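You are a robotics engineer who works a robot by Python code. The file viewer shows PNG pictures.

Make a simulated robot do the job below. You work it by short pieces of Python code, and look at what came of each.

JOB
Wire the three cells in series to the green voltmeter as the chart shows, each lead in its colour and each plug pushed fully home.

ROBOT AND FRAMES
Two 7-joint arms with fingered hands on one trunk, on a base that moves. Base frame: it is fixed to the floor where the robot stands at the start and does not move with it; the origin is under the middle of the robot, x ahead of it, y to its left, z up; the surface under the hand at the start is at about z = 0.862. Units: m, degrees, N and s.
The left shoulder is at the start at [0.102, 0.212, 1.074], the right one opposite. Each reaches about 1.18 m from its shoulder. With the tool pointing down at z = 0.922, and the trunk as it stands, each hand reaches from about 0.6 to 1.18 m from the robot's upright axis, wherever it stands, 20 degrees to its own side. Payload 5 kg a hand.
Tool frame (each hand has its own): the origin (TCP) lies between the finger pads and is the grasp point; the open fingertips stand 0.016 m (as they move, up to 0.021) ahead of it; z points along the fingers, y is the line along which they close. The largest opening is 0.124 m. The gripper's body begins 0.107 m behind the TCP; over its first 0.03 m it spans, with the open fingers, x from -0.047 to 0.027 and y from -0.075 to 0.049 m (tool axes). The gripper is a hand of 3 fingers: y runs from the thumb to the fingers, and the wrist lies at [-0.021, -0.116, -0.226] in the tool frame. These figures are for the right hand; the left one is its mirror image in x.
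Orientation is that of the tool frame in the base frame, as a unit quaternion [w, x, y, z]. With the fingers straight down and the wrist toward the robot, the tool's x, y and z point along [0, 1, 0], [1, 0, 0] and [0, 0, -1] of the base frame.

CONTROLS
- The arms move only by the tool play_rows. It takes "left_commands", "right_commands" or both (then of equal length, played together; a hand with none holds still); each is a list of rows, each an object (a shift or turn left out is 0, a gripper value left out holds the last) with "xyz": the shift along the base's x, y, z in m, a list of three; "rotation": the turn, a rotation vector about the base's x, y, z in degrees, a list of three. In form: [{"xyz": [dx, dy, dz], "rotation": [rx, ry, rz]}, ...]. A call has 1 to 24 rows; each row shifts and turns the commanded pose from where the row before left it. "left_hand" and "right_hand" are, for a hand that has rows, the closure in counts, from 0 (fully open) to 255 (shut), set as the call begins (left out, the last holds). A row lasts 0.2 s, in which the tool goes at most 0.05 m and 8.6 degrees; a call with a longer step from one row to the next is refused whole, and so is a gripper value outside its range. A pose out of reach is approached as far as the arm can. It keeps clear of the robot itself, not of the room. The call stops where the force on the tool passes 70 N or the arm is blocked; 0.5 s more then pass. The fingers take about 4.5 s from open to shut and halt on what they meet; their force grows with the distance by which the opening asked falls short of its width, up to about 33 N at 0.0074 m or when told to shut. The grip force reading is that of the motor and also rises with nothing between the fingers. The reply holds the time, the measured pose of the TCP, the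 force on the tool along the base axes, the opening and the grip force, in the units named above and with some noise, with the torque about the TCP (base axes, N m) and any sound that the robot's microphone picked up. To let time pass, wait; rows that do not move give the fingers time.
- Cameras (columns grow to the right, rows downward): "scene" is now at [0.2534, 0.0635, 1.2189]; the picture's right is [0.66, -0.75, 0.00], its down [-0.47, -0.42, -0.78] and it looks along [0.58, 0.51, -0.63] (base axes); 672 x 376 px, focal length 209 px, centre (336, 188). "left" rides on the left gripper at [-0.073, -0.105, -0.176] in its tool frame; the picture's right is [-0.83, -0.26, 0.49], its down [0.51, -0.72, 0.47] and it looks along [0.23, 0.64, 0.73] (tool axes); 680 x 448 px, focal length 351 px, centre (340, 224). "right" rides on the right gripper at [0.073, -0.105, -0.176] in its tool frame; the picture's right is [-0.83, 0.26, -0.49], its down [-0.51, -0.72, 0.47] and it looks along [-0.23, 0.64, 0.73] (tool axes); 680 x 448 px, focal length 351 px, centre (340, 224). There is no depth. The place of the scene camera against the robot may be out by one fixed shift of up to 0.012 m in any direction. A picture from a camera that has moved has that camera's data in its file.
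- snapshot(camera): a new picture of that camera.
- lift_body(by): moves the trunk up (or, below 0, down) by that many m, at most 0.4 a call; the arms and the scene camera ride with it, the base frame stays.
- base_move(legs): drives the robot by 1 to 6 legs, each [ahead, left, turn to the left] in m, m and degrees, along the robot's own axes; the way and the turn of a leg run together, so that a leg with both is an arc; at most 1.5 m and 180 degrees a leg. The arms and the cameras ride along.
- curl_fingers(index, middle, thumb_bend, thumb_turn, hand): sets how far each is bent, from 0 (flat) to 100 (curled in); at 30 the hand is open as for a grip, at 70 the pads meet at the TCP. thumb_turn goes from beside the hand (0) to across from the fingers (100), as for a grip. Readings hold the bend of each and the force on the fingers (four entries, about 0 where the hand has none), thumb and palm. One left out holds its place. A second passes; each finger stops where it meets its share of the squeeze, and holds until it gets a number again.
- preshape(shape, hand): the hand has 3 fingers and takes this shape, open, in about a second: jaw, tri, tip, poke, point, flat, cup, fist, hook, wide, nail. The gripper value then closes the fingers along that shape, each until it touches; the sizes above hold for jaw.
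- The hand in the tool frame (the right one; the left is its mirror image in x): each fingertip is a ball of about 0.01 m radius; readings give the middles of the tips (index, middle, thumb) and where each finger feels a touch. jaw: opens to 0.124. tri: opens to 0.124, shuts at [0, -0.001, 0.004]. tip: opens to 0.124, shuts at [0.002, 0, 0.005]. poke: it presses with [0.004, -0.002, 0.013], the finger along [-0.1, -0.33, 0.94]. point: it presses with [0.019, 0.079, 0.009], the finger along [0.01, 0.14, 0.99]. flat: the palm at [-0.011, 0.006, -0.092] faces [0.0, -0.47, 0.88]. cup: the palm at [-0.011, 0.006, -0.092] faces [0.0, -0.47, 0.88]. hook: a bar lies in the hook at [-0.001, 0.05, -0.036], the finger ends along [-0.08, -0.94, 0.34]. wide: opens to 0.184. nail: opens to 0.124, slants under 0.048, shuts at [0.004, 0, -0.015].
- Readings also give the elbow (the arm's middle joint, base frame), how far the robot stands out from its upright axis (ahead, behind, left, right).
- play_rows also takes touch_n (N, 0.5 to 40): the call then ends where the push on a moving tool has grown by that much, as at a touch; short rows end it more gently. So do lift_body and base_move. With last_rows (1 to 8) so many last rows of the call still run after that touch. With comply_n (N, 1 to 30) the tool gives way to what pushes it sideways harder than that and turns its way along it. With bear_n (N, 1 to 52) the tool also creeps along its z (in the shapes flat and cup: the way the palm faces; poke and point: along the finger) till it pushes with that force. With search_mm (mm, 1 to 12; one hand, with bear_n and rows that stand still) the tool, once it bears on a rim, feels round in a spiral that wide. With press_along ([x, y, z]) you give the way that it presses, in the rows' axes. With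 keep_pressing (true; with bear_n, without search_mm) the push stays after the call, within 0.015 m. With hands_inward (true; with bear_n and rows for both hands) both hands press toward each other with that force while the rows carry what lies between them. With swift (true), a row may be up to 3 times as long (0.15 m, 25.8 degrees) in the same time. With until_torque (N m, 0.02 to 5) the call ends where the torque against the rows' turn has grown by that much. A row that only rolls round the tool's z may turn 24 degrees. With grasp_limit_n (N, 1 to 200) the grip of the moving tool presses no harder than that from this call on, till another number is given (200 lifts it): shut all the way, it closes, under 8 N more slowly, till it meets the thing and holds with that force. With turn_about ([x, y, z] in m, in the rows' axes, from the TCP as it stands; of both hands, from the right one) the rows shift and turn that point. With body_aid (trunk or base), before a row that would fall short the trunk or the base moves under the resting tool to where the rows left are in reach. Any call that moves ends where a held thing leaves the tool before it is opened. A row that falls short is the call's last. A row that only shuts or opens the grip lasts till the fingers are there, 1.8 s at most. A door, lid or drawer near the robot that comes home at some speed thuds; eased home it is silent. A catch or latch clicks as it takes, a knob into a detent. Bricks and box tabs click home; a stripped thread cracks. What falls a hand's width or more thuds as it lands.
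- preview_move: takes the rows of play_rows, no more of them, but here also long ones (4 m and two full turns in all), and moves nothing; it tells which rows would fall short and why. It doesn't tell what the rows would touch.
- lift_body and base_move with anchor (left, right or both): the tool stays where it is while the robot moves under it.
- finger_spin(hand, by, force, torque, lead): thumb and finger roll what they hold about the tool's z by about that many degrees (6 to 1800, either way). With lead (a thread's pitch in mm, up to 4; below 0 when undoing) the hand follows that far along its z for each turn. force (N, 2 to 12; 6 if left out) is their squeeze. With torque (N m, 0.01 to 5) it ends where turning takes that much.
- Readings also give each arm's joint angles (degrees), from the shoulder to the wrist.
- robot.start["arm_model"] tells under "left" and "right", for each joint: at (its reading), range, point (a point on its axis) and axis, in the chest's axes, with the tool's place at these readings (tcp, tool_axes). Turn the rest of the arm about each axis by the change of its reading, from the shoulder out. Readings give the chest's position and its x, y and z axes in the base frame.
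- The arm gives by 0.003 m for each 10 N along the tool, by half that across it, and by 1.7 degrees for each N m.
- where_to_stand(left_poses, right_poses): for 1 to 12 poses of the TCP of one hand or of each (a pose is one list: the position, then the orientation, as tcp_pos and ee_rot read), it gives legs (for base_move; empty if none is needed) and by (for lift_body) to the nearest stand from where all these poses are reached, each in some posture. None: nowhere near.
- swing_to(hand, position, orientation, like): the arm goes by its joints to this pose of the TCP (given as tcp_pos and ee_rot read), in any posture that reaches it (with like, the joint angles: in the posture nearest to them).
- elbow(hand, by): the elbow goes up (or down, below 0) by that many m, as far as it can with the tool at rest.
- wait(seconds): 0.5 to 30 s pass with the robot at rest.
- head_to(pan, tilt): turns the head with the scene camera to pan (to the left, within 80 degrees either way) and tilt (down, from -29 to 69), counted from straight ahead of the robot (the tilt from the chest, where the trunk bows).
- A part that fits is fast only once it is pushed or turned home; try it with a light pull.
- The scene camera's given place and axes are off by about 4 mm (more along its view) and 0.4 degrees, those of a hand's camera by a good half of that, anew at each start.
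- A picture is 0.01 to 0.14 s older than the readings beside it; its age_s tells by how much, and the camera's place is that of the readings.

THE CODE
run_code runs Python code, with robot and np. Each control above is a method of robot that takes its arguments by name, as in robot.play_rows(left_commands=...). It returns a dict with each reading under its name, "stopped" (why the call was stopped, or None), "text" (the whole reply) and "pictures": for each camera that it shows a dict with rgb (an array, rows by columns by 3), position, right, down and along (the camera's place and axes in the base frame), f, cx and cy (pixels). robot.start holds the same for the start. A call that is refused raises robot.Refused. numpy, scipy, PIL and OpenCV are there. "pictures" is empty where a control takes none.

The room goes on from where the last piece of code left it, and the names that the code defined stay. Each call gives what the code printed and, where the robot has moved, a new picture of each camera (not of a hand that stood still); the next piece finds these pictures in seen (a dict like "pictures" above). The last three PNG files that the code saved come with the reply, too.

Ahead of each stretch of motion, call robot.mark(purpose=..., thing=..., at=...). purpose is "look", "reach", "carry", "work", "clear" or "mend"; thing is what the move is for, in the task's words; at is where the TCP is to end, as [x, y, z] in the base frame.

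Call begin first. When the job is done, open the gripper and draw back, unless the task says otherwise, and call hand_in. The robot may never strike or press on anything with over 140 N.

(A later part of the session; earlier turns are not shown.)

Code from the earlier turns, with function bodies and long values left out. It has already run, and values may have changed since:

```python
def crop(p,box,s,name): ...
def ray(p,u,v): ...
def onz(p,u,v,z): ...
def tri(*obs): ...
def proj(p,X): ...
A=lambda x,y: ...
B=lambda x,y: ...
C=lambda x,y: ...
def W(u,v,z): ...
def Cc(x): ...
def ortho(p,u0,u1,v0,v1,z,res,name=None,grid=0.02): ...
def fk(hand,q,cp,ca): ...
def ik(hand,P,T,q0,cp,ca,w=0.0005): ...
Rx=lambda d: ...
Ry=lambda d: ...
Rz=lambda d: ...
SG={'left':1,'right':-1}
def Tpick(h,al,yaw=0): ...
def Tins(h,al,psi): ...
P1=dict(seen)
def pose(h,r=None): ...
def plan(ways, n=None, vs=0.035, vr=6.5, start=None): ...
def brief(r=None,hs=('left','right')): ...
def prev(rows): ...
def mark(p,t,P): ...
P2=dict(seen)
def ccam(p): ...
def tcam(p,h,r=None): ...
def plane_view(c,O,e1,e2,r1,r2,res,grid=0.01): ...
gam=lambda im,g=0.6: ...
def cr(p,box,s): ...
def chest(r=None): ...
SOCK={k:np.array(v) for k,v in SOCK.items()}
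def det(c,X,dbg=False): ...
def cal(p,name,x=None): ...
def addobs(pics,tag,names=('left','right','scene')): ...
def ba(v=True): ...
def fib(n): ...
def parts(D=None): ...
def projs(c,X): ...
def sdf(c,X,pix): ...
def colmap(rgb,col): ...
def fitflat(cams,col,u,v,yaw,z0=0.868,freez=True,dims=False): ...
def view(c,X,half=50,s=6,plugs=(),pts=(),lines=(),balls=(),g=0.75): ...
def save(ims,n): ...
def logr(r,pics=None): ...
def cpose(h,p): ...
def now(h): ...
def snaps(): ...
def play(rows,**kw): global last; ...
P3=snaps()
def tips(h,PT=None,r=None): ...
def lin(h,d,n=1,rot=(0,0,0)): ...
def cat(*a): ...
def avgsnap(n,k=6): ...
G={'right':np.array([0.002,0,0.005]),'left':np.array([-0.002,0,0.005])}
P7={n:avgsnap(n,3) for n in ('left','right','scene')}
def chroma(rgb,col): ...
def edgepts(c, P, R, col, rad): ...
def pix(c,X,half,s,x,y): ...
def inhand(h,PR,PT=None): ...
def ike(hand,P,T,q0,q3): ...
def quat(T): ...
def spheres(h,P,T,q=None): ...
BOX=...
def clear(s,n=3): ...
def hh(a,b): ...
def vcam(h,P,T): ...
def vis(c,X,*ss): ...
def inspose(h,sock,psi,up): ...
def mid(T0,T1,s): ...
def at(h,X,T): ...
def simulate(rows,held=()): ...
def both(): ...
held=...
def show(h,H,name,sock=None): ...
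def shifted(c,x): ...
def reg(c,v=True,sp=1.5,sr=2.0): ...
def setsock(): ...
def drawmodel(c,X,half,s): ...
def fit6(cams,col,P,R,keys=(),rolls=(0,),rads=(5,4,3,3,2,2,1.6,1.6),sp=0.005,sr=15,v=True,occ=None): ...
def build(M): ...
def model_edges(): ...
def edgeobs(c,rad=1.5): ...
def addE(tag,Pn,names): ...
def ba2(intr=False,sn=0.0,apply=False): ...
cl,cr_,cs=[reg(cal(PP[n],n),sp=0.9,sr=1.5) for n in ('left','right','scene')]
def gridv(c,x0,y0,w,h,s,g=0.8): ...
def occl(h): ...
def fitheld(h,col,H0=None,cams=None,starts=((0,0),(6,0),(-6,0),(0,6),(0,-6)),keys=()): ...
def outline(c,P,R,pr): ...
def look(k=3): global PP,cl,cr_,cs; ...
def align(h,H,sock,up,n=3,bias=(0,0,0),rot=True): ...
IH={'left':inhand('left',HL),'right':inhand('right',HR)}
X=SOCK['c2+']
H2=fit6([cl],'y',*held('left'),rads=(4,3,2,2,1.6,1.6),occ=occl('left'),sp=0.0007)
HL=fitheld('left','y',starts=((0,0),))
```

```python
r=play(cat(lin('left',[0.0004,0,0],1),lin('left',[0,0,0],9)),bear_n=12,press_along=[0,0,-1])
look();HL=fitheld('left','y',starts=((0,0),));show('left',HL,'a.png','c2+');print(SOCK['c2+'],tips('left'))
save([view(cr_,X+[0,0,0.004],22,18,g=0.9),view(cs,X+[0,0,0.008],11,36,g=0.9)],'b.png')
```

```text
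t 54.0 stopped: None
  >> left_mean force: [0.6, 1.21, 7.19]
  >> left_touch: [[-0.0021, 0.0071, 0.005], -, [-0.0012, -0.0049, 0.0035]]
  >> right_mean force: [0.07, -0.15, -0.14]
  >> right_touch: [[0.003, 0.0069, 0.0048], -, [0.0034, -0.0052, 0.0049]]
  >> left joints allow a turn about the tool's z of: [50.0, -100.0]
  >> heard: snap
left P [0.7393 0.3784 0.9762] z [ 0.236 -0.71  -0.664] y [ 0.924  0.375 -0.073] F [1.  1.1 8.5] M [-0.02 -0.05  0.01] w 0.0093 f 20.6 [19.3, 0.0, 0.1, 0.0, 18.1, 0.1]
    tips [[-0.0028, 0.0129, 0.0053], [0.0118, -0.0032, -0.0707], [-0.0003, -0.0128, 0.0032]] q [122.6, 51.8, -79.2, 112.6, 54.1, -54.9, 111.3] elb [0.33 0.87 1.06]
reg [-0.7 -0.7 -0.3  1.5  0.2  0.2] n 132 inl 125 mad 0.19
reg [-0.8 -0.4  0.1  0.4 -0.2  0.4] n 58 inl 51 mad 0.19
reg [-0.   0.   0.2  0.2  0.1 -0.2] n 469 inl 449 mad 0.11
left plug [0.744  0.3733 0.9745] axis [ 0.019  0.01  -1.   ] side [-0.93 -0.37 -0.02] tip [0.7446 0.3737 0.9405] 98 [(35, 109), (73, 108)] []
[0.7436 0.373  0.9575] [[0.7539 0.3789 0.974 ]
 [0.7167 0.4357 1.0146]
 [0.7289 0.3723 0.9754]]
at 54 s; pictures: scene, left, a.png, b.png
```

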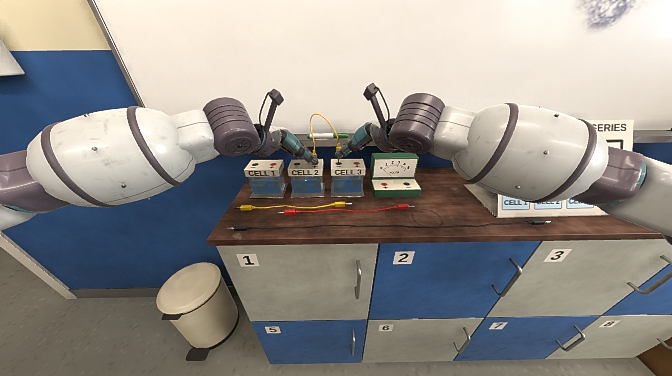

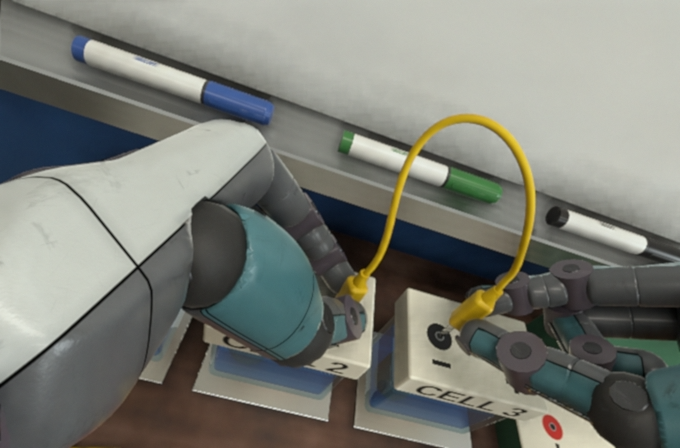

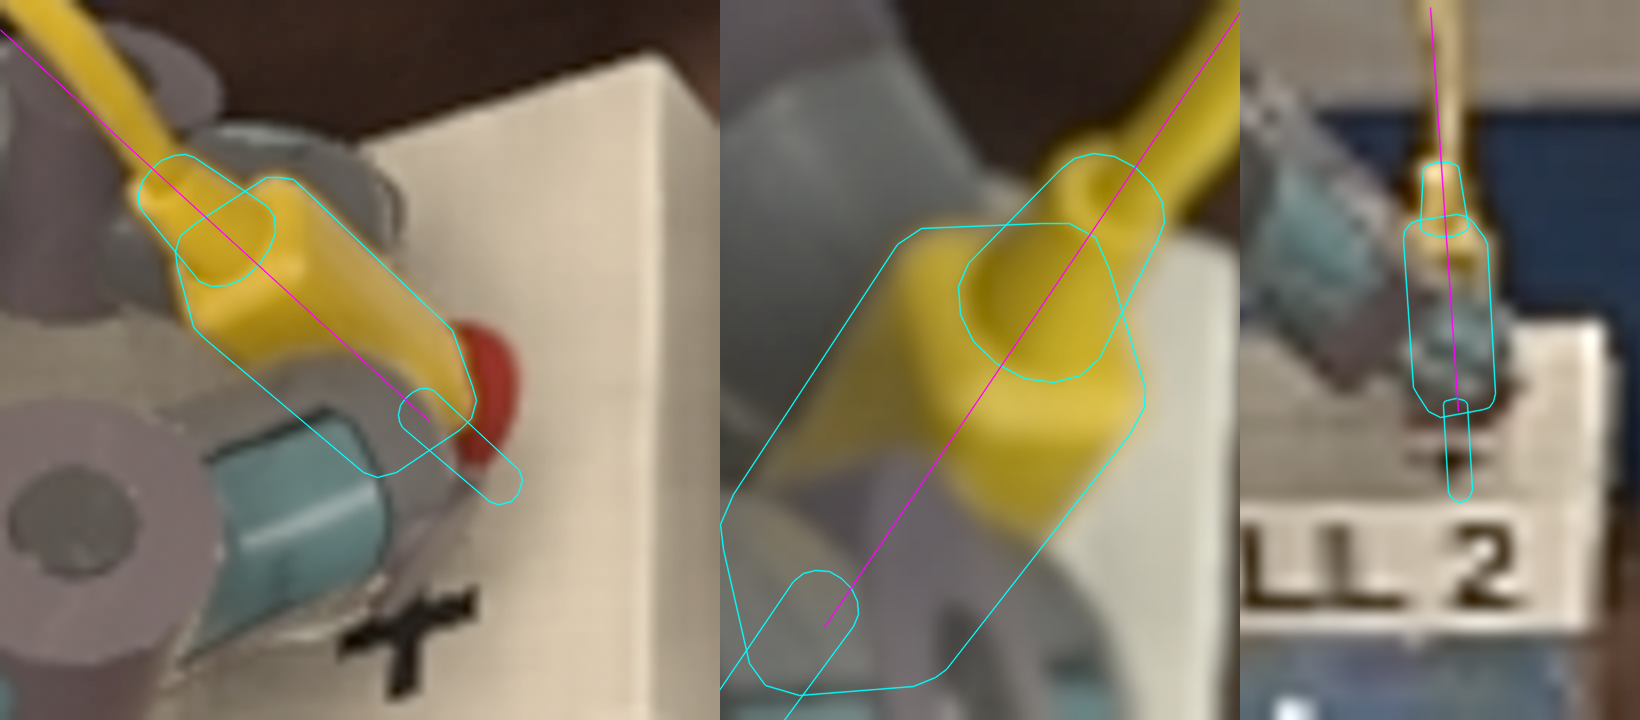

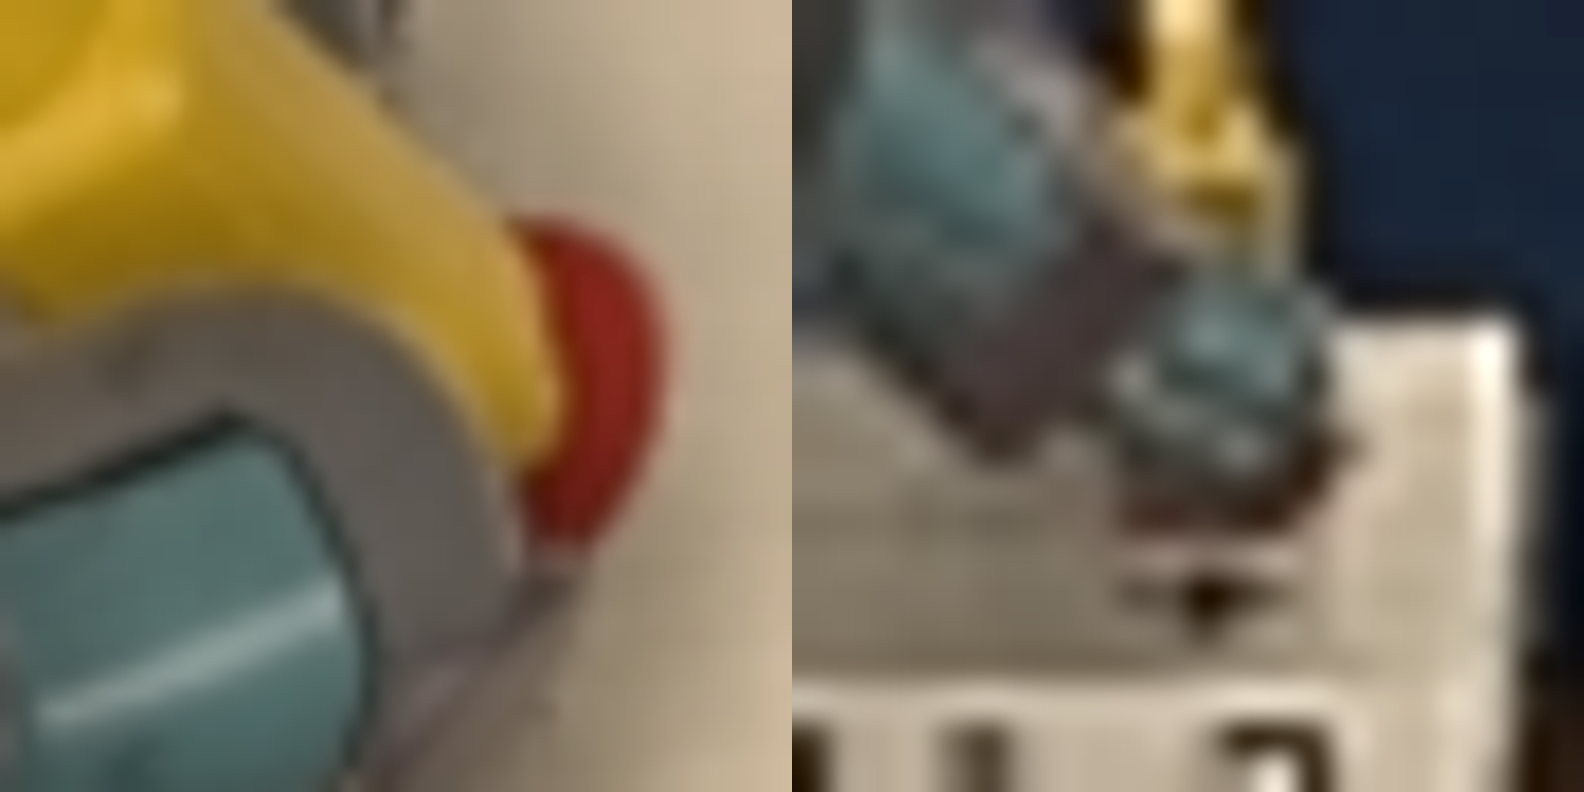

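```python
r=play(lin('left',[0,0,0],6),bear_n=15,press_along=[0,0,-1])
look();HL=fitheld('left','y',starts=((0,0),))
r=play(lin('left',[0,0,0.003],3))
look();HL=fitheld('left','y',starts=((0,0),));HR=fitheld('right','y',starts=((0,0),));print(SOCK['c3-'])
X=SOCK['c3-'];save([view(cl,X+[0,0,0.004],22,18,g=0.9,lines=[[X,X+[0,0,0.03]]]),view(cs,X+[0,0,0.008],11,36,g=0.9)],'b.png')
```

```text
t 55.5 stopped: None
  >> left_mean force: [1.64, 1.69, 12.18]
  >> left_touch: [[-0.002, 0.0077, 0.0045], -, [-0.0028, -0.0052, 0.003]]
  >> right_mean force: [0.13, 0.09, -0.01]
  >> right_touch: [[0.0029, 0.0076, 0.0041], -, [0.0031, -0.0048, 0.0049]]
  >> left joints allow a turn about the tool's z of: [360.0, -100.0]
left P [0.7389 0.3789 0.9738] z [ 0.238 -0.713 -0.66 ] y [ 0.925  0.373 -0.069] F [ 3.6  0.7 14.8] M [-0.01 -0.08  0.  ] w 0.0093 f 19.9 [21.4, 0.0, 0.0, 0.0, 18.3, 0.0]
    tips [[-0.0028, 0.0129, 0.0053], [0.0118, -0.0032, -0.0707], [-0.0014, -0.0135, 0.0027]] q [122.2, 51.9, -79.1, 112.7, 53.6, -54.6, 111.4] elb [0.33 0.87 1.05]
reg [ 0.  -0.2  0.3 -0.3 -1.3  2.9] n 141 inl 132 mad 0.19
reg [ 0.  -0.6  0.8  0.1 -0.6  0.5] n 53 inl 46 mad 0.19
reg [-0.1  0.1  0.2  0.1  0.2 -0.1] n 469 inl 450 mad 0.11
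left plug [0.7439 0.3734 0.9733] axis [ 0.013  0.004 -1.   ] side [-0.94 -0.33 -0.01] tip [0.7444 0.3736 0.9393] 104 [(45, 109), (74, 107)] []
t 56.2 stopped: None
  >> left_touch: [[-0.0021, 0.0071, 0.0049], -, [-0.0017, -0.0045, 0.0022]]
  >> right_touch: [[0.0024, 0.0068, 0.0041], -, [0.0036, -0.005, 0.0047]]
  >> left joints allow a turn about the tool's z of: [50.0, -100.0]
left P [0.7389 0.3789 0.9742] z [ 0.238 -0.712 -0.661] y [ 0.924  0.375 -0.071] F [3.9 2.  9.7] M [-0.02 -0.09  0.02] w 0.0092 f 19.8 [21.1, 0.0, 0.0, 0.1, 18.0, 0.0]
    tips [[-0.0028, 0.0129, 0.0053], [0.0118, -0.0032, -0.0707], [-0.0014, -0.0135, 0.0027]] q [122.2, 51.8, -79.0, 112.7, 53.8, -54.8, 111.3] elb [0.33 0.87 1.05]
reg [-0.1 -0.   1.1  1.1 -0.9  1.1] n 141 inl 129 mad 0.19
reg [ 0.  -0.4  0.7  0.  -0.6  0.4] n 58 inl 49 mad 0.11
reg [ 0.   0.1  0.1  0.2  0.2 -0.1] n 475 inl 455 mad 0.1
left plug [0.744  0.3734 0.9732] axis [ 0.014  0.004 -1.   ] side [-0.94 -0.35 -0.01] tip [0.7444 0.3736 0.9392] 105 [(47, 109), (74, 107)] []
right plug [0.7432 0.3023 0.9962] axis [-0.007  0.007 -1.   ] side [ 0.91 -0.41 -0.01] tip [0.743  0.3026 0.9622] 139 [(105, 135), (55, 117)] []
[0.7442 0.302  0.9575]
at 56 s; pictures: scene, b.png
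```

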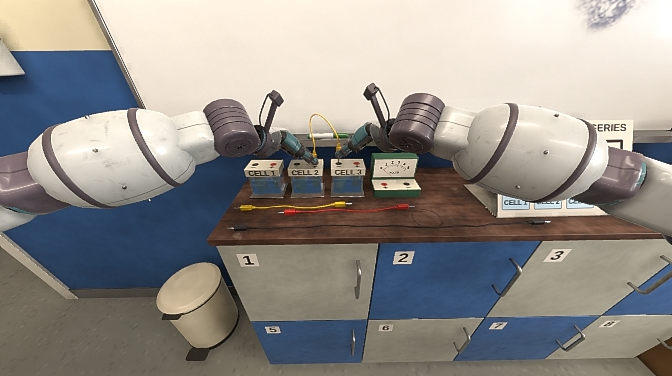

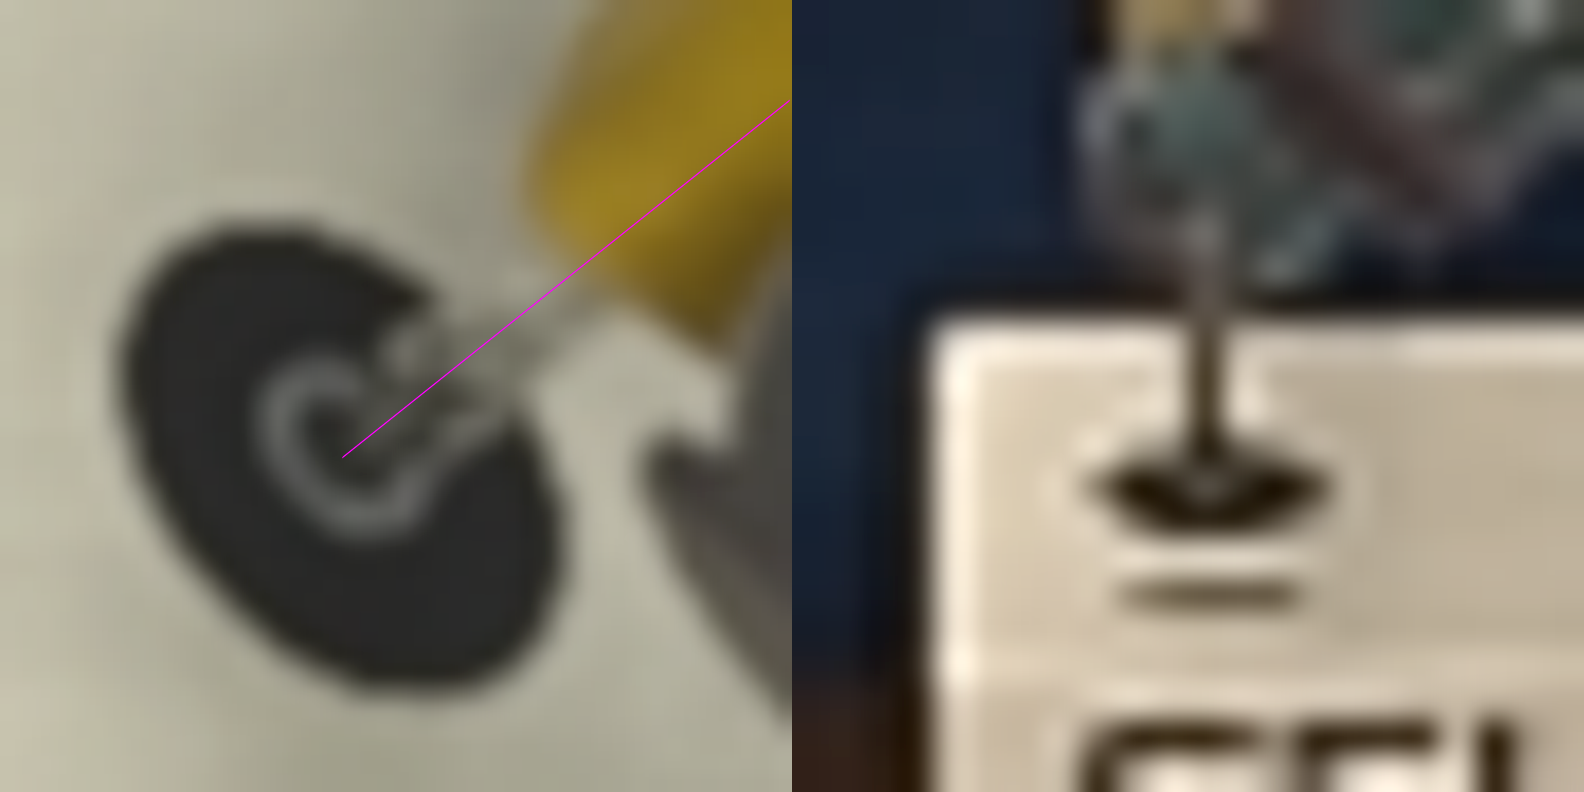

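```python
r=play(cat(lin('left',[0.0015,0.0005,0.0065],3),lin('left',[0,0,0],2)))
IH['right']=inhand('right',HR)
mark('work','yellow plug into cell 3 minus',now('right')[0]-[0,0,0.023])
r=play(cat(lin('right',[0.0011,-0.0004,-0.001],1),lin('right',[0,0,0],7)),bear_n=3,press_along=[0,0,-1],grasp_limit_n=20)
look();HL=fitheld('left','y',starts=((0,0),));HR=fitheld('right','y',starts=((0,0),));show('right',HR,'a.png','c3-')
save([view(cl,X+[0,0,0.004],22,18,g=0.9,lines=[[X,X+[0,0,0.03]]]),view(cs,X+[0,0,0.008],11,36,g=0.9)],'b.png')
```

```text
t 57.4 stopped: None
  >> left_mean force: [-2.16, -0.03, 0.1]
  >> left_touch: [[-0.0025, 0.0053, 0.0042], -, [-0.0008, -0.0052, 0.0033]]
  >> right_mean force: [-0.12, 0.06, -0.17]
  >> right_touch: [[0.0021, 0.0069, 0.0055], -, [0.0027, -0.0052, 0.0045]]
  >> left joints allow a turn about the tool's z of: [50.0, -100.0]
left P [0.7413 0.3798 0.9761] z [ 0.231 -0.71  -0.665] y [ 0.925  0.373 -0.078] F [-2.1  1.8  0.1] M [0.02 0.03 0.  ] w 0.0089 f 19.5 [15.4, 0.0, 0.0, 0.0, 17.7, 0.0]
    tips [[-0.0028, 0.0129, 0.0053], [0.0118, -0.0032, -0.0707], [-0.0002, -0.0129, 0.0032]] q [122.3, 51.6, -78.8, 112.4, 54.5, -55.3, 110.9] elb [0.33 0.87 1.05]
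t 59.2 stopped: None
  >> left_mean force: [-3.02, -0.06, -0.42]
  >> left_touch: [[-0.0026, 0.0075, 0.004], -, [-0.0008, -0.0048, 0.0022]]
  >> right_mean force: [0.05, -0.22, 0.11]
  >> right_touch: [[0.0028, 0.0067, 0.0062], -, [0.0029, -0.0048, 0.0051]]
  >> right joints allow a turn about the tool's z of: [90.0, -360.0]
right P [0.7394 0.2911 0.9869] z [ 0.289  0.718 -0.633] y [ 0.926 -0.377 -0.004] F [-0.1  0.1  2.3] M [ 0.02 -0.01 -0.02] w 0.0092 f 8.9 [7.7, 0.0, 0.0, 0.1, 7.6, 0.0]
    tips [[0.0033, 0.0141, 0.0045], [-0.0124, -0.0017, -0.071], [0.0012, -0.0135, 0.0026]] q [119.8, 46.1, -76.1, 113.6, 45.4, -57.6, 116.1] elb [ 0.35 -0.22  1.04]
reg [-0.9 -0.2 -0.9  0.9 -0.8  2. ] n 114 inl 107 mad 0.17
reg [ 1.1 -0.6  0.2 -0.2 -0.9  0. ] n 44 inl 38 mad 0.1
reg [ 0.1  0.   0.   0.4  0.1 -0.1] n 455 inl 431 mad 0.11
left plug [0.7442 0.3731 0.9736] axis [-0.     0.012 -1.   ] side [-0.96 -0.29 -0.  ] tip [0.7442 0.3735 0.9396] 98 [(36, 111), (72, 111)] []
right plug [0.7446 0.3017 0.9869] axis [-0.035  0.019 -0.999] side [ 0.89 -0.46 -0.04] tip [0.7433 0.3023 0.9529] 132 [(102, 129), (47, 119)] []
at 59 s; pictures: scene, right, a.png, b.png
```

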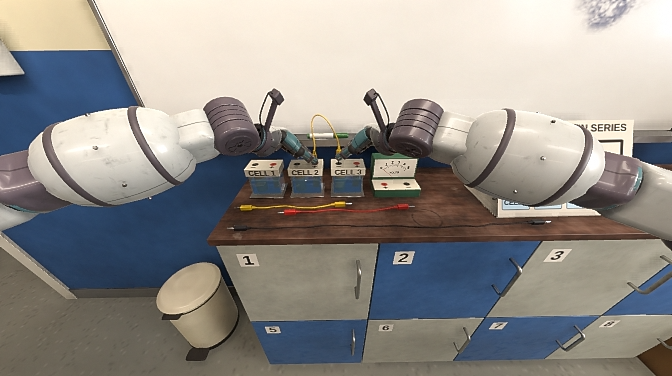

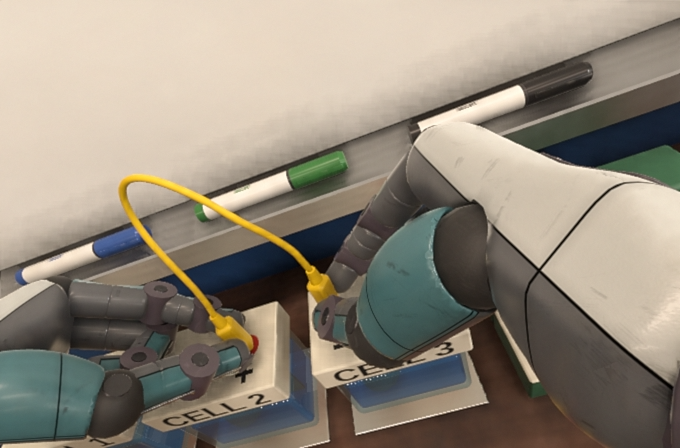

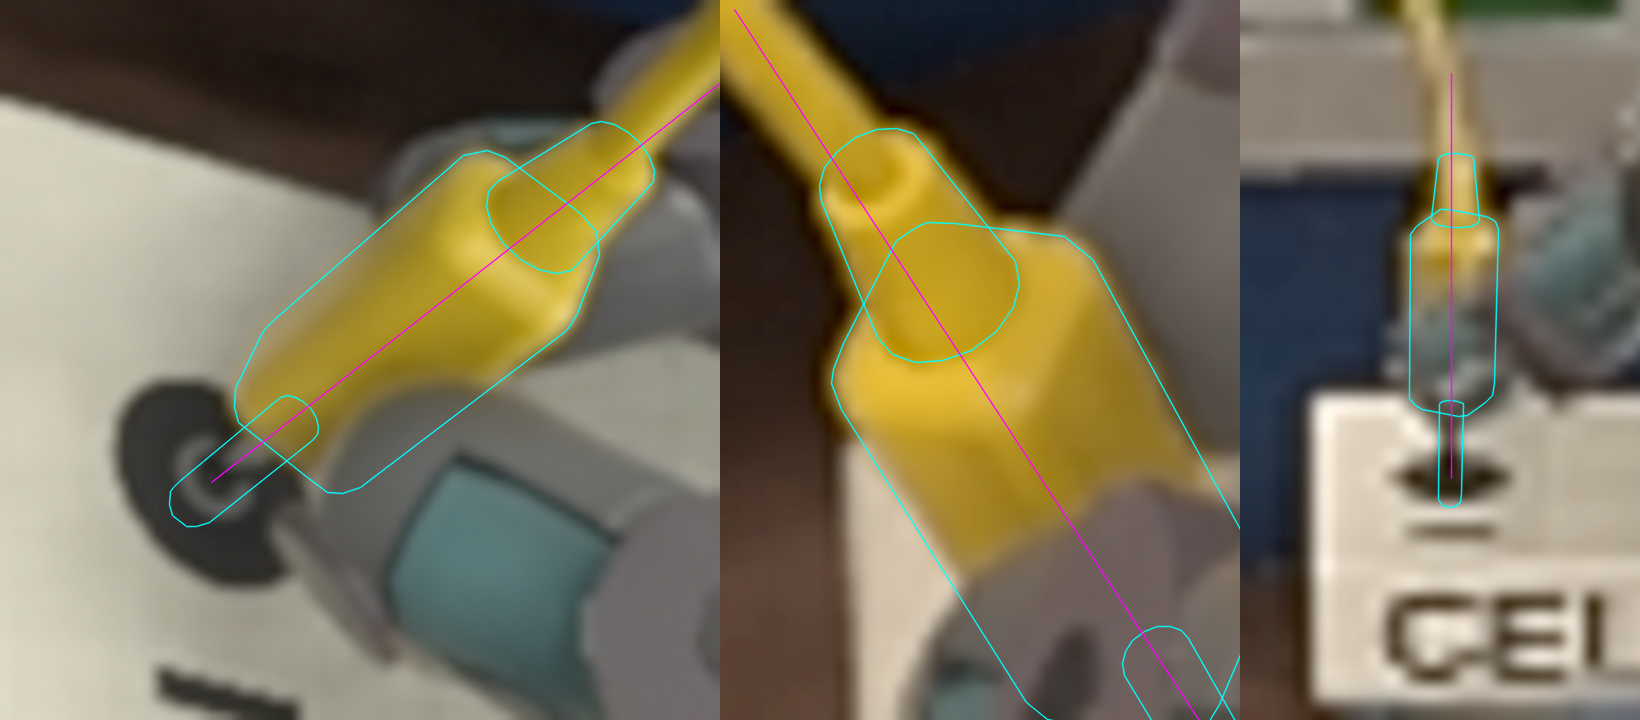

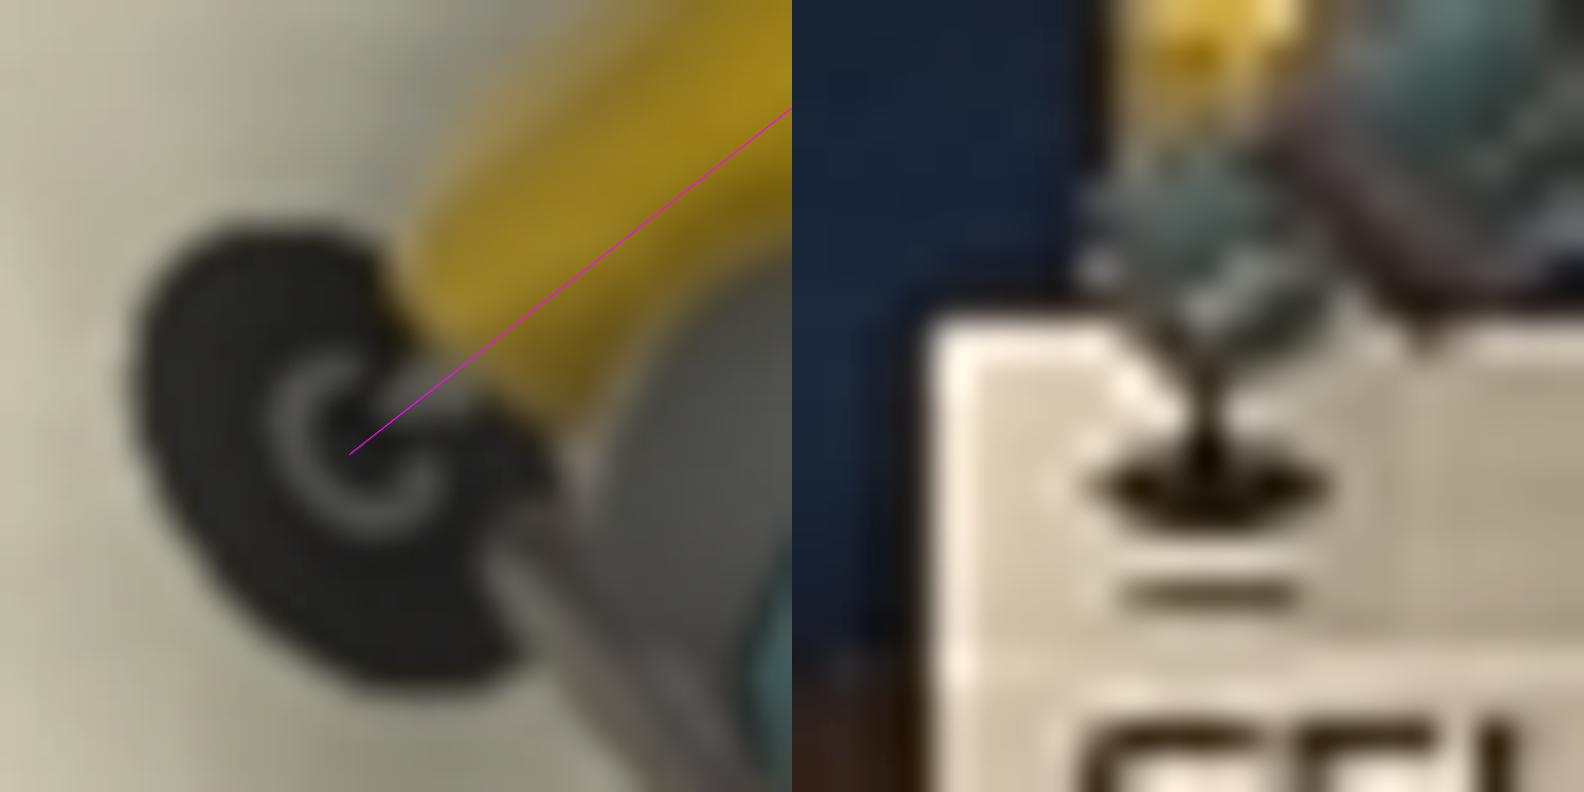

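```python
r=play(lin('right',[0,0,0],15),bear_n=14,press_along=[0,0,-1])
look();HR=fitheld('right','y',starts=((0,0),));show('right',HR,'a.png','c3-');print(inhand('right',HR)[0],IH['right'][0])
```

```text
t 62.6 stopped: None
  >> left_mean force: [-2.21, 0.7, -2.83]
  >> left_touch: [[-0.003, 0.0068, 0.0042], -, [-0.0025, -0.0048, 0.0034]]
  >> right_mean force: [-0.96, -1.96, 8.88]
  >> right_touch: [[0.0051, 0.0069, 0.0054], -, [0.0043, -0.0051, 0.0052]]
  >> right joints allow a turn about the tool's z of: [90.0, -360.0]
  >> heard: snap
right P [0.7364 0.2906 0.973 ] z [ 0.289  0.722 -0.629] y [ 0.928 -0.373 -0.001] F [-3.3 -2.1 14. ] M [ 0.06 -0.06  0.05] w 0.0094 f 19.4 [18.0, 0.1, 0.0, 0.0, 20.4, 0.0]
    tips [[0.0051, 0.0131, 0.0049], [-0.0124, -0.0017, -0.071], [0.0026, -0.0124, 0.0035]] q [117.8, 46.3, -76.0, 113.9, 43.3, -56.5, 116.6] elb [ 0.35 -0.22  1.02]
reg [-1.1  0.2 -0.3 -0.   0.3  1.5] n 51 inl 41 mad 0.18
reg [-1.2  0.1  0.9  0.9 -0.1 -0.1] n 55 inl 40 mad 0.25
reg [-0.2 -0.1  0.2  0.2  0.   0. ] n 411 inl 383 mad 0.11
right plug [0.7445 0.3016 0.9732] axis [-0.008  0.013 -1.   ] side [ 0.87 -0.49 -0.01] tip [0.7442 0.302  0.9392] 111 [(88, 118), (34, 119)] []
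[0.0093 0.001  0.0096] [0.007  0.0005 0.0084]
at 63 s; pictures: scene, right, a.png
```

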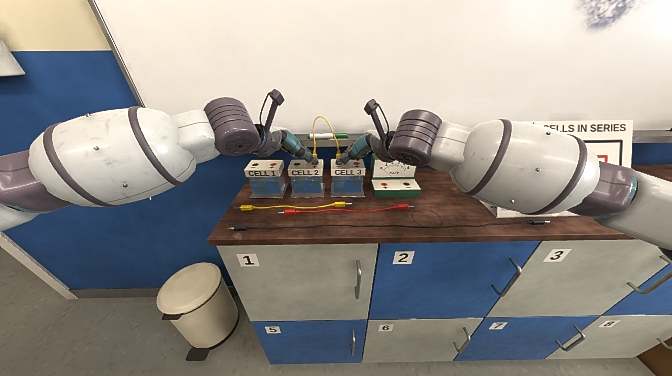

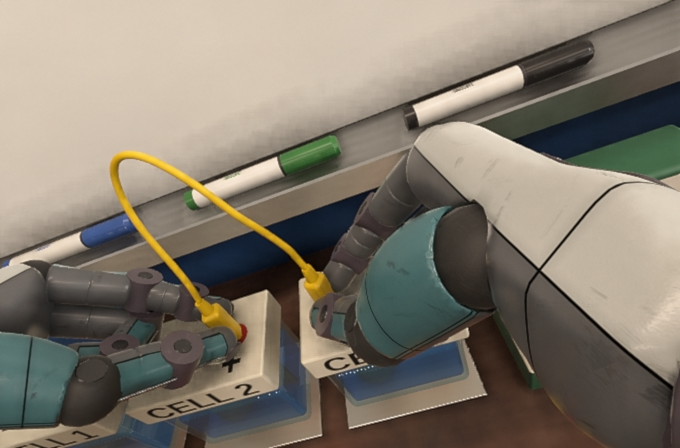

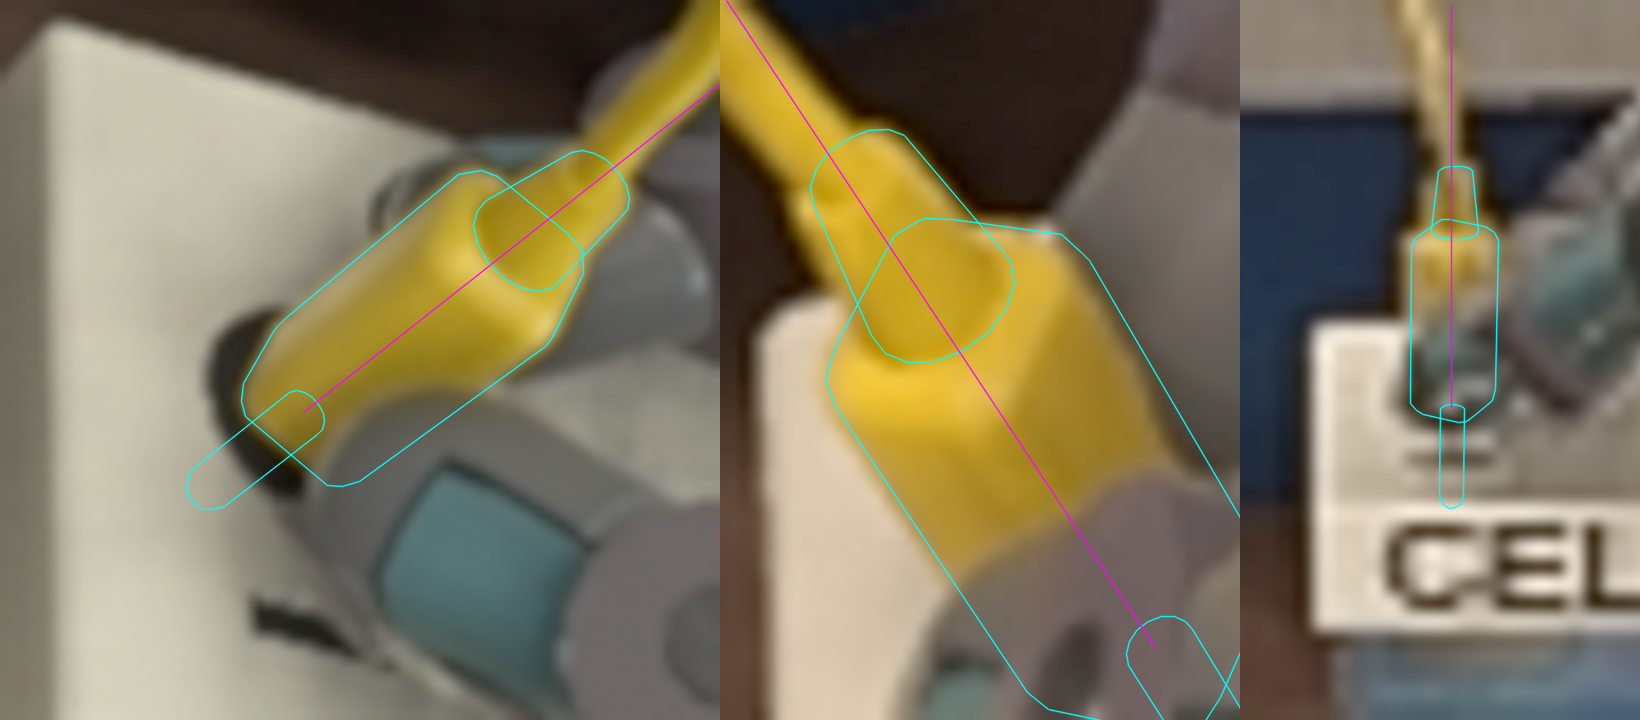

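```python
r=play(cat(lin('right',[-0.001,-0.0005,0.0098],4),lin('right',[0,0,0],3)))
look();HL=fitheld('left','y',H0=HL,starts=((0,0),));HR=fitheld('right','y',H0=HR,starts=((0,0),))
DONE={'c2+':HL,'c3-':HR}
def addplug(k):
    X=SOCK[k];BOX['p'+k]=(X+[-.007,-.007,0],X+[.007,.007,.033]);BOX['w'+k]=(X+[-.003,-.003,0],X+[.003,.003,.11])
addplug('c2+');addplug('c3-')
rg=lambda Pn,n:reg(cal(Pn[n],n),False,sp=0.9,sr=1.5)
RR=fit6([rg(P2,'right'),rg(P3,'right'),rg(P2,'left')],'r',[0.648,0.123,0.869],Rz(-88))
RL=fit6([rg(P1,'right'),rg(P7,'left')],'r',[0.627,0.436,0.869],Rz(92))
save([view(rg(P2,'right'),RR[0],40,7,plugs=[RR]),view(rg(P7,'left'),RL[0],40,7,plugs=[RL]),view(cs,(RL[0]+RR[0])/2,70,4,plugs=[RL,RR])],'a.png')
def pickpose(h,H,up,al=40,tilt=-2,fw=0.0):
    a=H[1][:,0];yaw=np.degrees(np.arctan2(a[1],a[0]))-SG[h]*90;pitch=np.degrees(np.arcsin(-a[2]))
    T=Rz(yaw)@Ry(tilt)@Tpick(h,al-pitch);X=H[0]+a*fw;X=np.array([X[0],X[1],0.875+up]);print(h,'yaw',round(yaw,1),'pitch',round(pitch,1))
    return X-T@G[h],T
g=pickpose('right',RR,0);print(clear(spheres('right',*g),4))
```

```text
t 64.5 stopped: None
  >> left_mean force: [-3.4, 0.49, -3.2]
  >> left_touch: [[-0.0035, 0.0069, 0.0034], -, [-0.0012, -0.0057, 0.0029]]
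  >> right_mean force: [1.07, -0.57, 0.69]
  >> right_touch: [[0.0021, 0.0069, 0.0058], -, [0.0025, -0.0051, 0.005]]
  >> right joints allow a turn about the tool's z of: [90.0, -360.0]
right P [0.7372 0.2929 0.9749] z [ 0.286  0.72  -0.632] y [ 0.927 -0.374 -0.006] F [ 0.6 -0.1  1.1] M [-0.05 -0.04 -0.02] w 0.0096 f 8.3 [8.3, 0.0, 0.0, 0.0, 6.6, 0.0]
    tips [[0.0031, 0.0144, 0.0054], [-0.0126, -0.0023, -0.072], [0.0013, -0.013, 0.0037]] q [118.1, 46.1, -75.6, 113.9, 44.0, -57.5, 116.3] elb [ 0.35 -0.22  1.03]
reg [-0.8  0.1 -0.7  0.2 -0.2  0.4] n 47 inl 44 mad 0.19
reg [-1.3 -0.3  0.5  0.5 -0.2  0.5] n 50 inl 39 mad 0.21
reg [-0.  -0.   0.1  0.4 -0.  -0.2] n 402 inl 360 mad 0.11
left plug [0.7445 0.3729 0.9735] axis [-0.002  0.025 -1.   ] side [-0.96 -0.29 -0.01] tip [0.7444 0.3737 0.9395] 104 [(36, 111), (78, 119)] []
right plug [0.7444 0.3018 0.9732] axis [ 0.002 -0.    -1.   ] side [ 0.87 -0.5   0.  ] tip [0.7445 0.3018 0.9392] 114 [(89, 118), (38, 118)] []
plug [0.6466 0.1214 0.8679] axis [ 0.078 -0.997 -0.018] side [ 1.    0.08 -0.03] tip [0.6492 0.0875 0.8672] 272 [(114, 114), (119, 126), (64, 66)] []
plug [0.6271 0.437  0.8662] axis [-0.049  0.998 -0.034] side [-1.   -0.05 -0.05] tip [0.6254 0.4709 0.8651] 145 [(74, 75), (83, 88)] []
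right yaw 4.5 pitch 1.0
[(0.003, 'top', 0), (0.009, 'm', 3), (0.031, 'c3', 5), (0.061, 'mp', 6)]
at 64 s; pictures: scene, a.png
```

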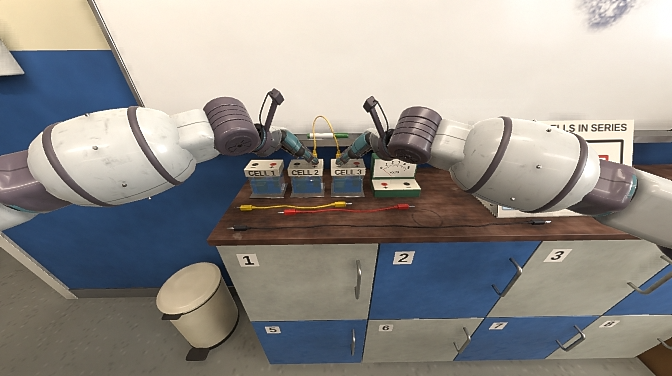

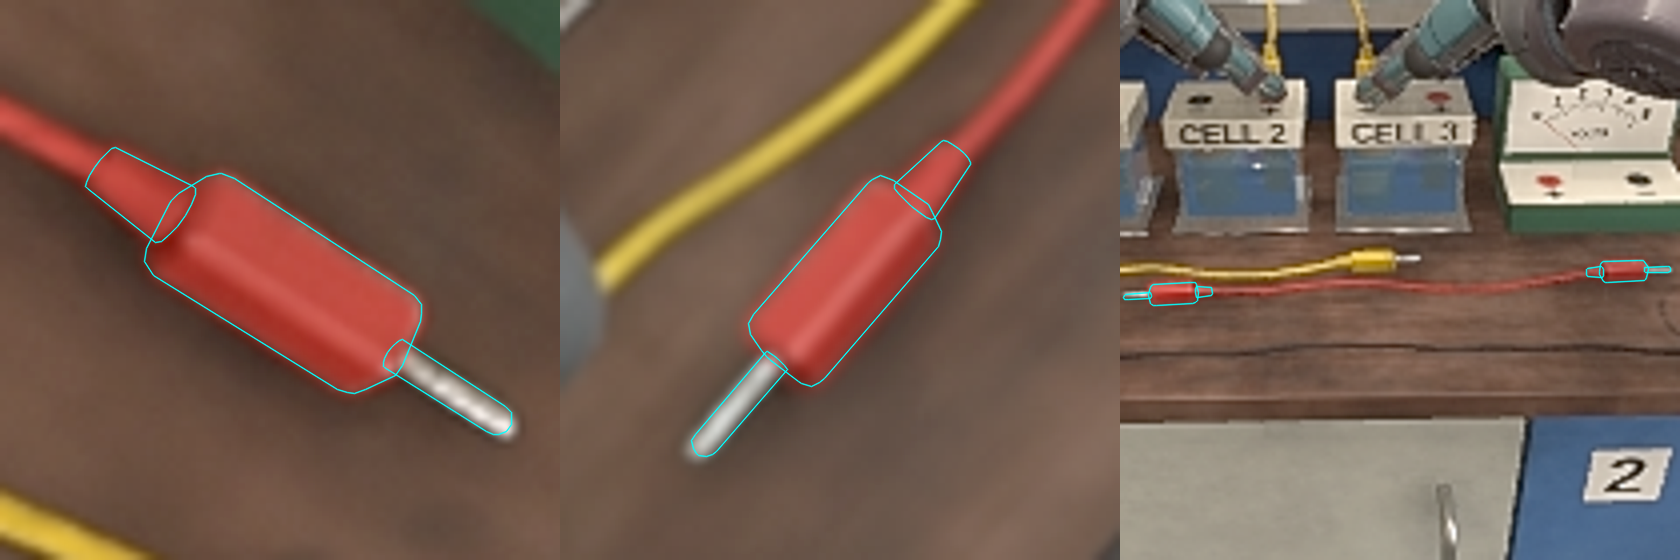

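```python
r=play(cat(lin('right',[0,0,0.002],1),lin('right',[0,0,0],3)))
look();HR=fitheld('right','y',H0=HR,starts=((0,0),))
assert HR[0][2]<0.9742
st=both();g=pickpose('right',RR,0.02)
def back(h,d=0.035,up=0.005):
    P,T=now(h);return P-T[:,2]*d+[0,0,up],T
Tl=Tpick('left',-10,-15)
rows=plan({'left':[back('left'),at('left',[0.66,0.455,1.01],mid(st['left'][1],Tl,0.5)),at('left',[0.62,0.47,0.99],mid(st['left'][1],Tl,0.85)),at('left',[0.605,0.47,0.97],Tl)],
           'right':[back('right'),at('right',[0.66,0.2,1.005],mid(st['right'][1],g[1],0.35)),at('right',[0.638,0.135,0.94],mid(st['right'][1],g[1],0.85)),g]},start=st,vs=0.03,vr=7.5)
w=simulate(rows);x=prev(rows)
```

```text
t 65.4 stopped: None
  >> left_mean force: [-3.29, 0.21, -2.48]
  >> left_touch: [[-0.0027, 0.0067, 0.0039], -, [-0.0023, -0.005, 0.0035]]
  >> right_mean force: [0.83, -0.31, -1.52]
  >> right_touch: [[0.0027, 0.0075, 0.0061], -, [0.0029, -0.0051, 0.0059]]
  >> right joints allow a turn about the tool's z of: [90.0, -360.0]
right P [0.7372 0.2931 0.9754] z [ 0.286  0.718 -0.635] y [ 0.927 -0.376 -0.007] F [ 1.2 -1.2 -1.7] M [-0.01 -0.02 -0.02] w 0.0101 f 9.0 [7.4, 0.0, 0.0, 0.0, 6.3, 0.0]
    tips [[0.0031, 0.0144, 0.0054], [-0.0125, -0.003, -0.0716], [0.0013, -0.013, 0.0037]] q [118.1, 46.0, -75.6, 113.9, 44.1, -57.6, 116.2] elb [ 0.36 -0.22  1.03]
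reg [-0.7  0.1 -1.   0.3 -0.7  0.1] n 53 inl 45 mad 0.2
reg [-0.2  0.   0.3  0.6 -0.6 -0.7] n 53 inl 39 mad 0.23
reg [-0.2 -0.1  0.1  0.5  0.1 -0.2] n 397 inl 352 mad 0.11
right plug [0.7444 0.3019 0.9731] axis [ 0.009  0.003 -1.   ] side [ 0.85 -0.53  0.01] tip [0.7447 0.302  0.9391] 116 [(88, 119), (39, 115)] []
right yaw 4.5 pitch 1.0
{('left', 'pc2+'): (-0.001, 11, 0), ('left', 'wc2+'): (0.004, 11, 0), ('left', 'c2'): (0.022, 0, 0), ('right', 'pc3-'): (0.003, 0, 0), ('right', 'wc3-'): (0.007, 0, 0), ('right', 'c3'): (0.02, 11, 0), 'hh': (0.071, (11, 11), 0), ('right', 'm'): (0.022, 1, 14), ('right', 'top'): (0.023, 0, 14)}
15 rows: every row is in reach
left fingertips at the last pose, as now bent (base frame): [[0.42, 0.65, 0.969], [0.401, 0.676, 1.042], [0.394, 0.65, 0.971]]
right fingertips at the last pose, as now bent (base frame): [[0.578, 0.342, 0.896], [0.546, 0.367, 0.964], [0.554, 0.331, 0.898]]
at 65 s; pictures: scene
```

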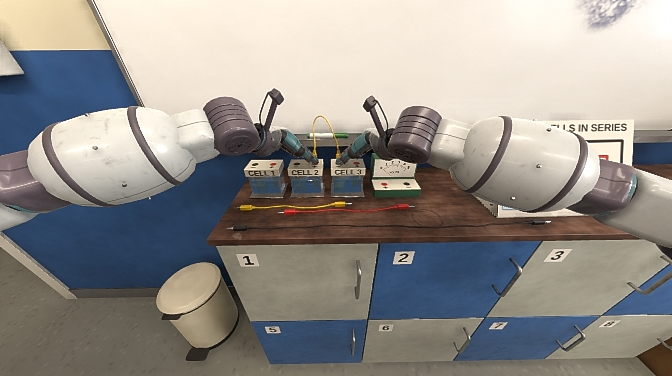

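```python
mark('clear','yellow lead',back('right')[0])
r=play({**lin('left',[0,0,0],3),**lin('right',[0,0,0],3)},left_hand=206,right_hand=206)
if min(r['left_grip_width'],r['right_grip_width'])<0.019: r=play({**lin('left',[0,0,0],2),**lin('right',[0,0,0],2)})
assert min(r['left_grip_width'],r['right_grip_width'])>0.019
mark('reach','red lead plug',g[0]-[0,0,0.02])
r=play(rows)
look();RR=fit6([cr_,rg(P2,'right')],'r',*RR);tp=tips('right');print(tp);m=tp[[0,2]].mean(0)
save([view(cr_,m,60,6,plugs=[RR],balls=[(tp[0],.009),(tp[2],.009)]),view(cl,m,60,6,plugs=[RR],balls=[(tp[0],.009),(tp[2],.009)])],'a.png')
```

```text
t 67.4 stopped: None
  >> left_mean force: [-0.57, 0.23, -0.25]
  >> right_mean force: [0.03, -0.23, -0.61]
  >> left joints allow a turn about the tool's z of: [50.0, -100.0]
  >> right joints allow a turn about the tool's z of: [90.0, -360.0]
left P [0.7411 0.3781 0.9756] z [ 0.232 -0.71  -0.665] y [ 0.923  0.377 -0.08 ] F [-1.4 -0.2  0.8] M [0.01 0.01 0.  ] w 0.0247 f 0.0 [0.1, 0.0, 0.0, 0.1, 0.0, 0.0]
    tips [[-0.0022, 0.0212, 0.0047], [0.012, -0.0044, -0.0583], [-0.0003, -0.023, 0.0041]] q [122.3, 51.6, -78.8, 112.4, 54.5, -55.3, 110.8] elb [0.33 0.87 1.05]
right P [0.7368 0.2921 0.9761] z [ 0.286  0.72  -0.632] y [ 0.927 -0.374 -0.006] F [ 0.6  0.1 -0.2] M [-0.01  0.04 -0.01] w 0.0231 f 0.1 [0.1, 0.1, 0.0, 0.0, 0.0, 0.0]
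    tips [[0.0025, 0.0221, 0.0052], [-0.014, -0.0042, -0.0573], [0.0006, -0.0221, 0.0036]] q [118.1, 46.1, -75.5, 113.9, 44.1, -57.6, 116.2] elb [ 0.36 -0.22  1.03]
t 70.9 stopped: None
  >> left joints allow a turn about the tool's z of: [210.0, -140.0]
  >> right joints allow a turn about the tool's z of: [110.0, -230.0]
left P [0.6047 0.4724 0.9743] z [-0.043 -0.164 -0.986] y [ 0.967 -0.254  0.001] F [-0.2  0.8 -0.2] M [-0.03 -0.01 -0.01] w 0.0247 f 0.0 [0.1, 0.1, 0.1, 0.0, 0.0, 0.1]
    tips [[-0.0022, 0.0212, 0.0047], [0.0128, -0.005, -0.0575], [-0.0003, -0.023, 0.0041]] q [132.4, 61.1, -81.0, 120.6, 78.2, -68.7, 51.8] elb [0.27 0.92 1.11]
right P [0.6445 0.122  0.9024] z [ 0.077 -0.623 -0.779] y [0.996 0.077 0.037] F [-0.1  0.6  0.1] M [ 0.01 -0.04 -0.02] w 0.023 f 0.1 [0.0, 0.1, 0.0, 0.0, 0.0, 0.0]
    tips [[0.0025, 0.0221, 0.0052], [-0.014, -0.0042, -0.0573], [0.0006, -0.0221, 0.0036]] q [139.1, 39.5, -102.8, 119.0, 46.6, -101.6, 59.0] elb [ 0.38 -0.18  1.15]
reg [ 0.3  0.8 -0.3 -0.2  0.4  1.3] n 341 inl 334 mad 0.11
reg [-0.  -0.4 -1.2  0.1  1.1 -0.1] n 107 inl 101 mad 0.1
reg [-0.2  0.   0.1 -0.4  0.2  0.5] n 267 inl 247 mad 0.11
plug [0.6465 0.1216 0.868 ] axis [ 0.087 -0.996 -0.035] side [1.   0.09 0.03] tip [0.6495 0.0877 0.8668] 204 [(110, 114), (113, 113)] []
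[[0.6684 0.124  0.8987]
 [0.6379 0.148  0.9567]
 [0.6243 0.1201 0.8994]]
at 71 s; pictures: scene, right, left, a.png
```

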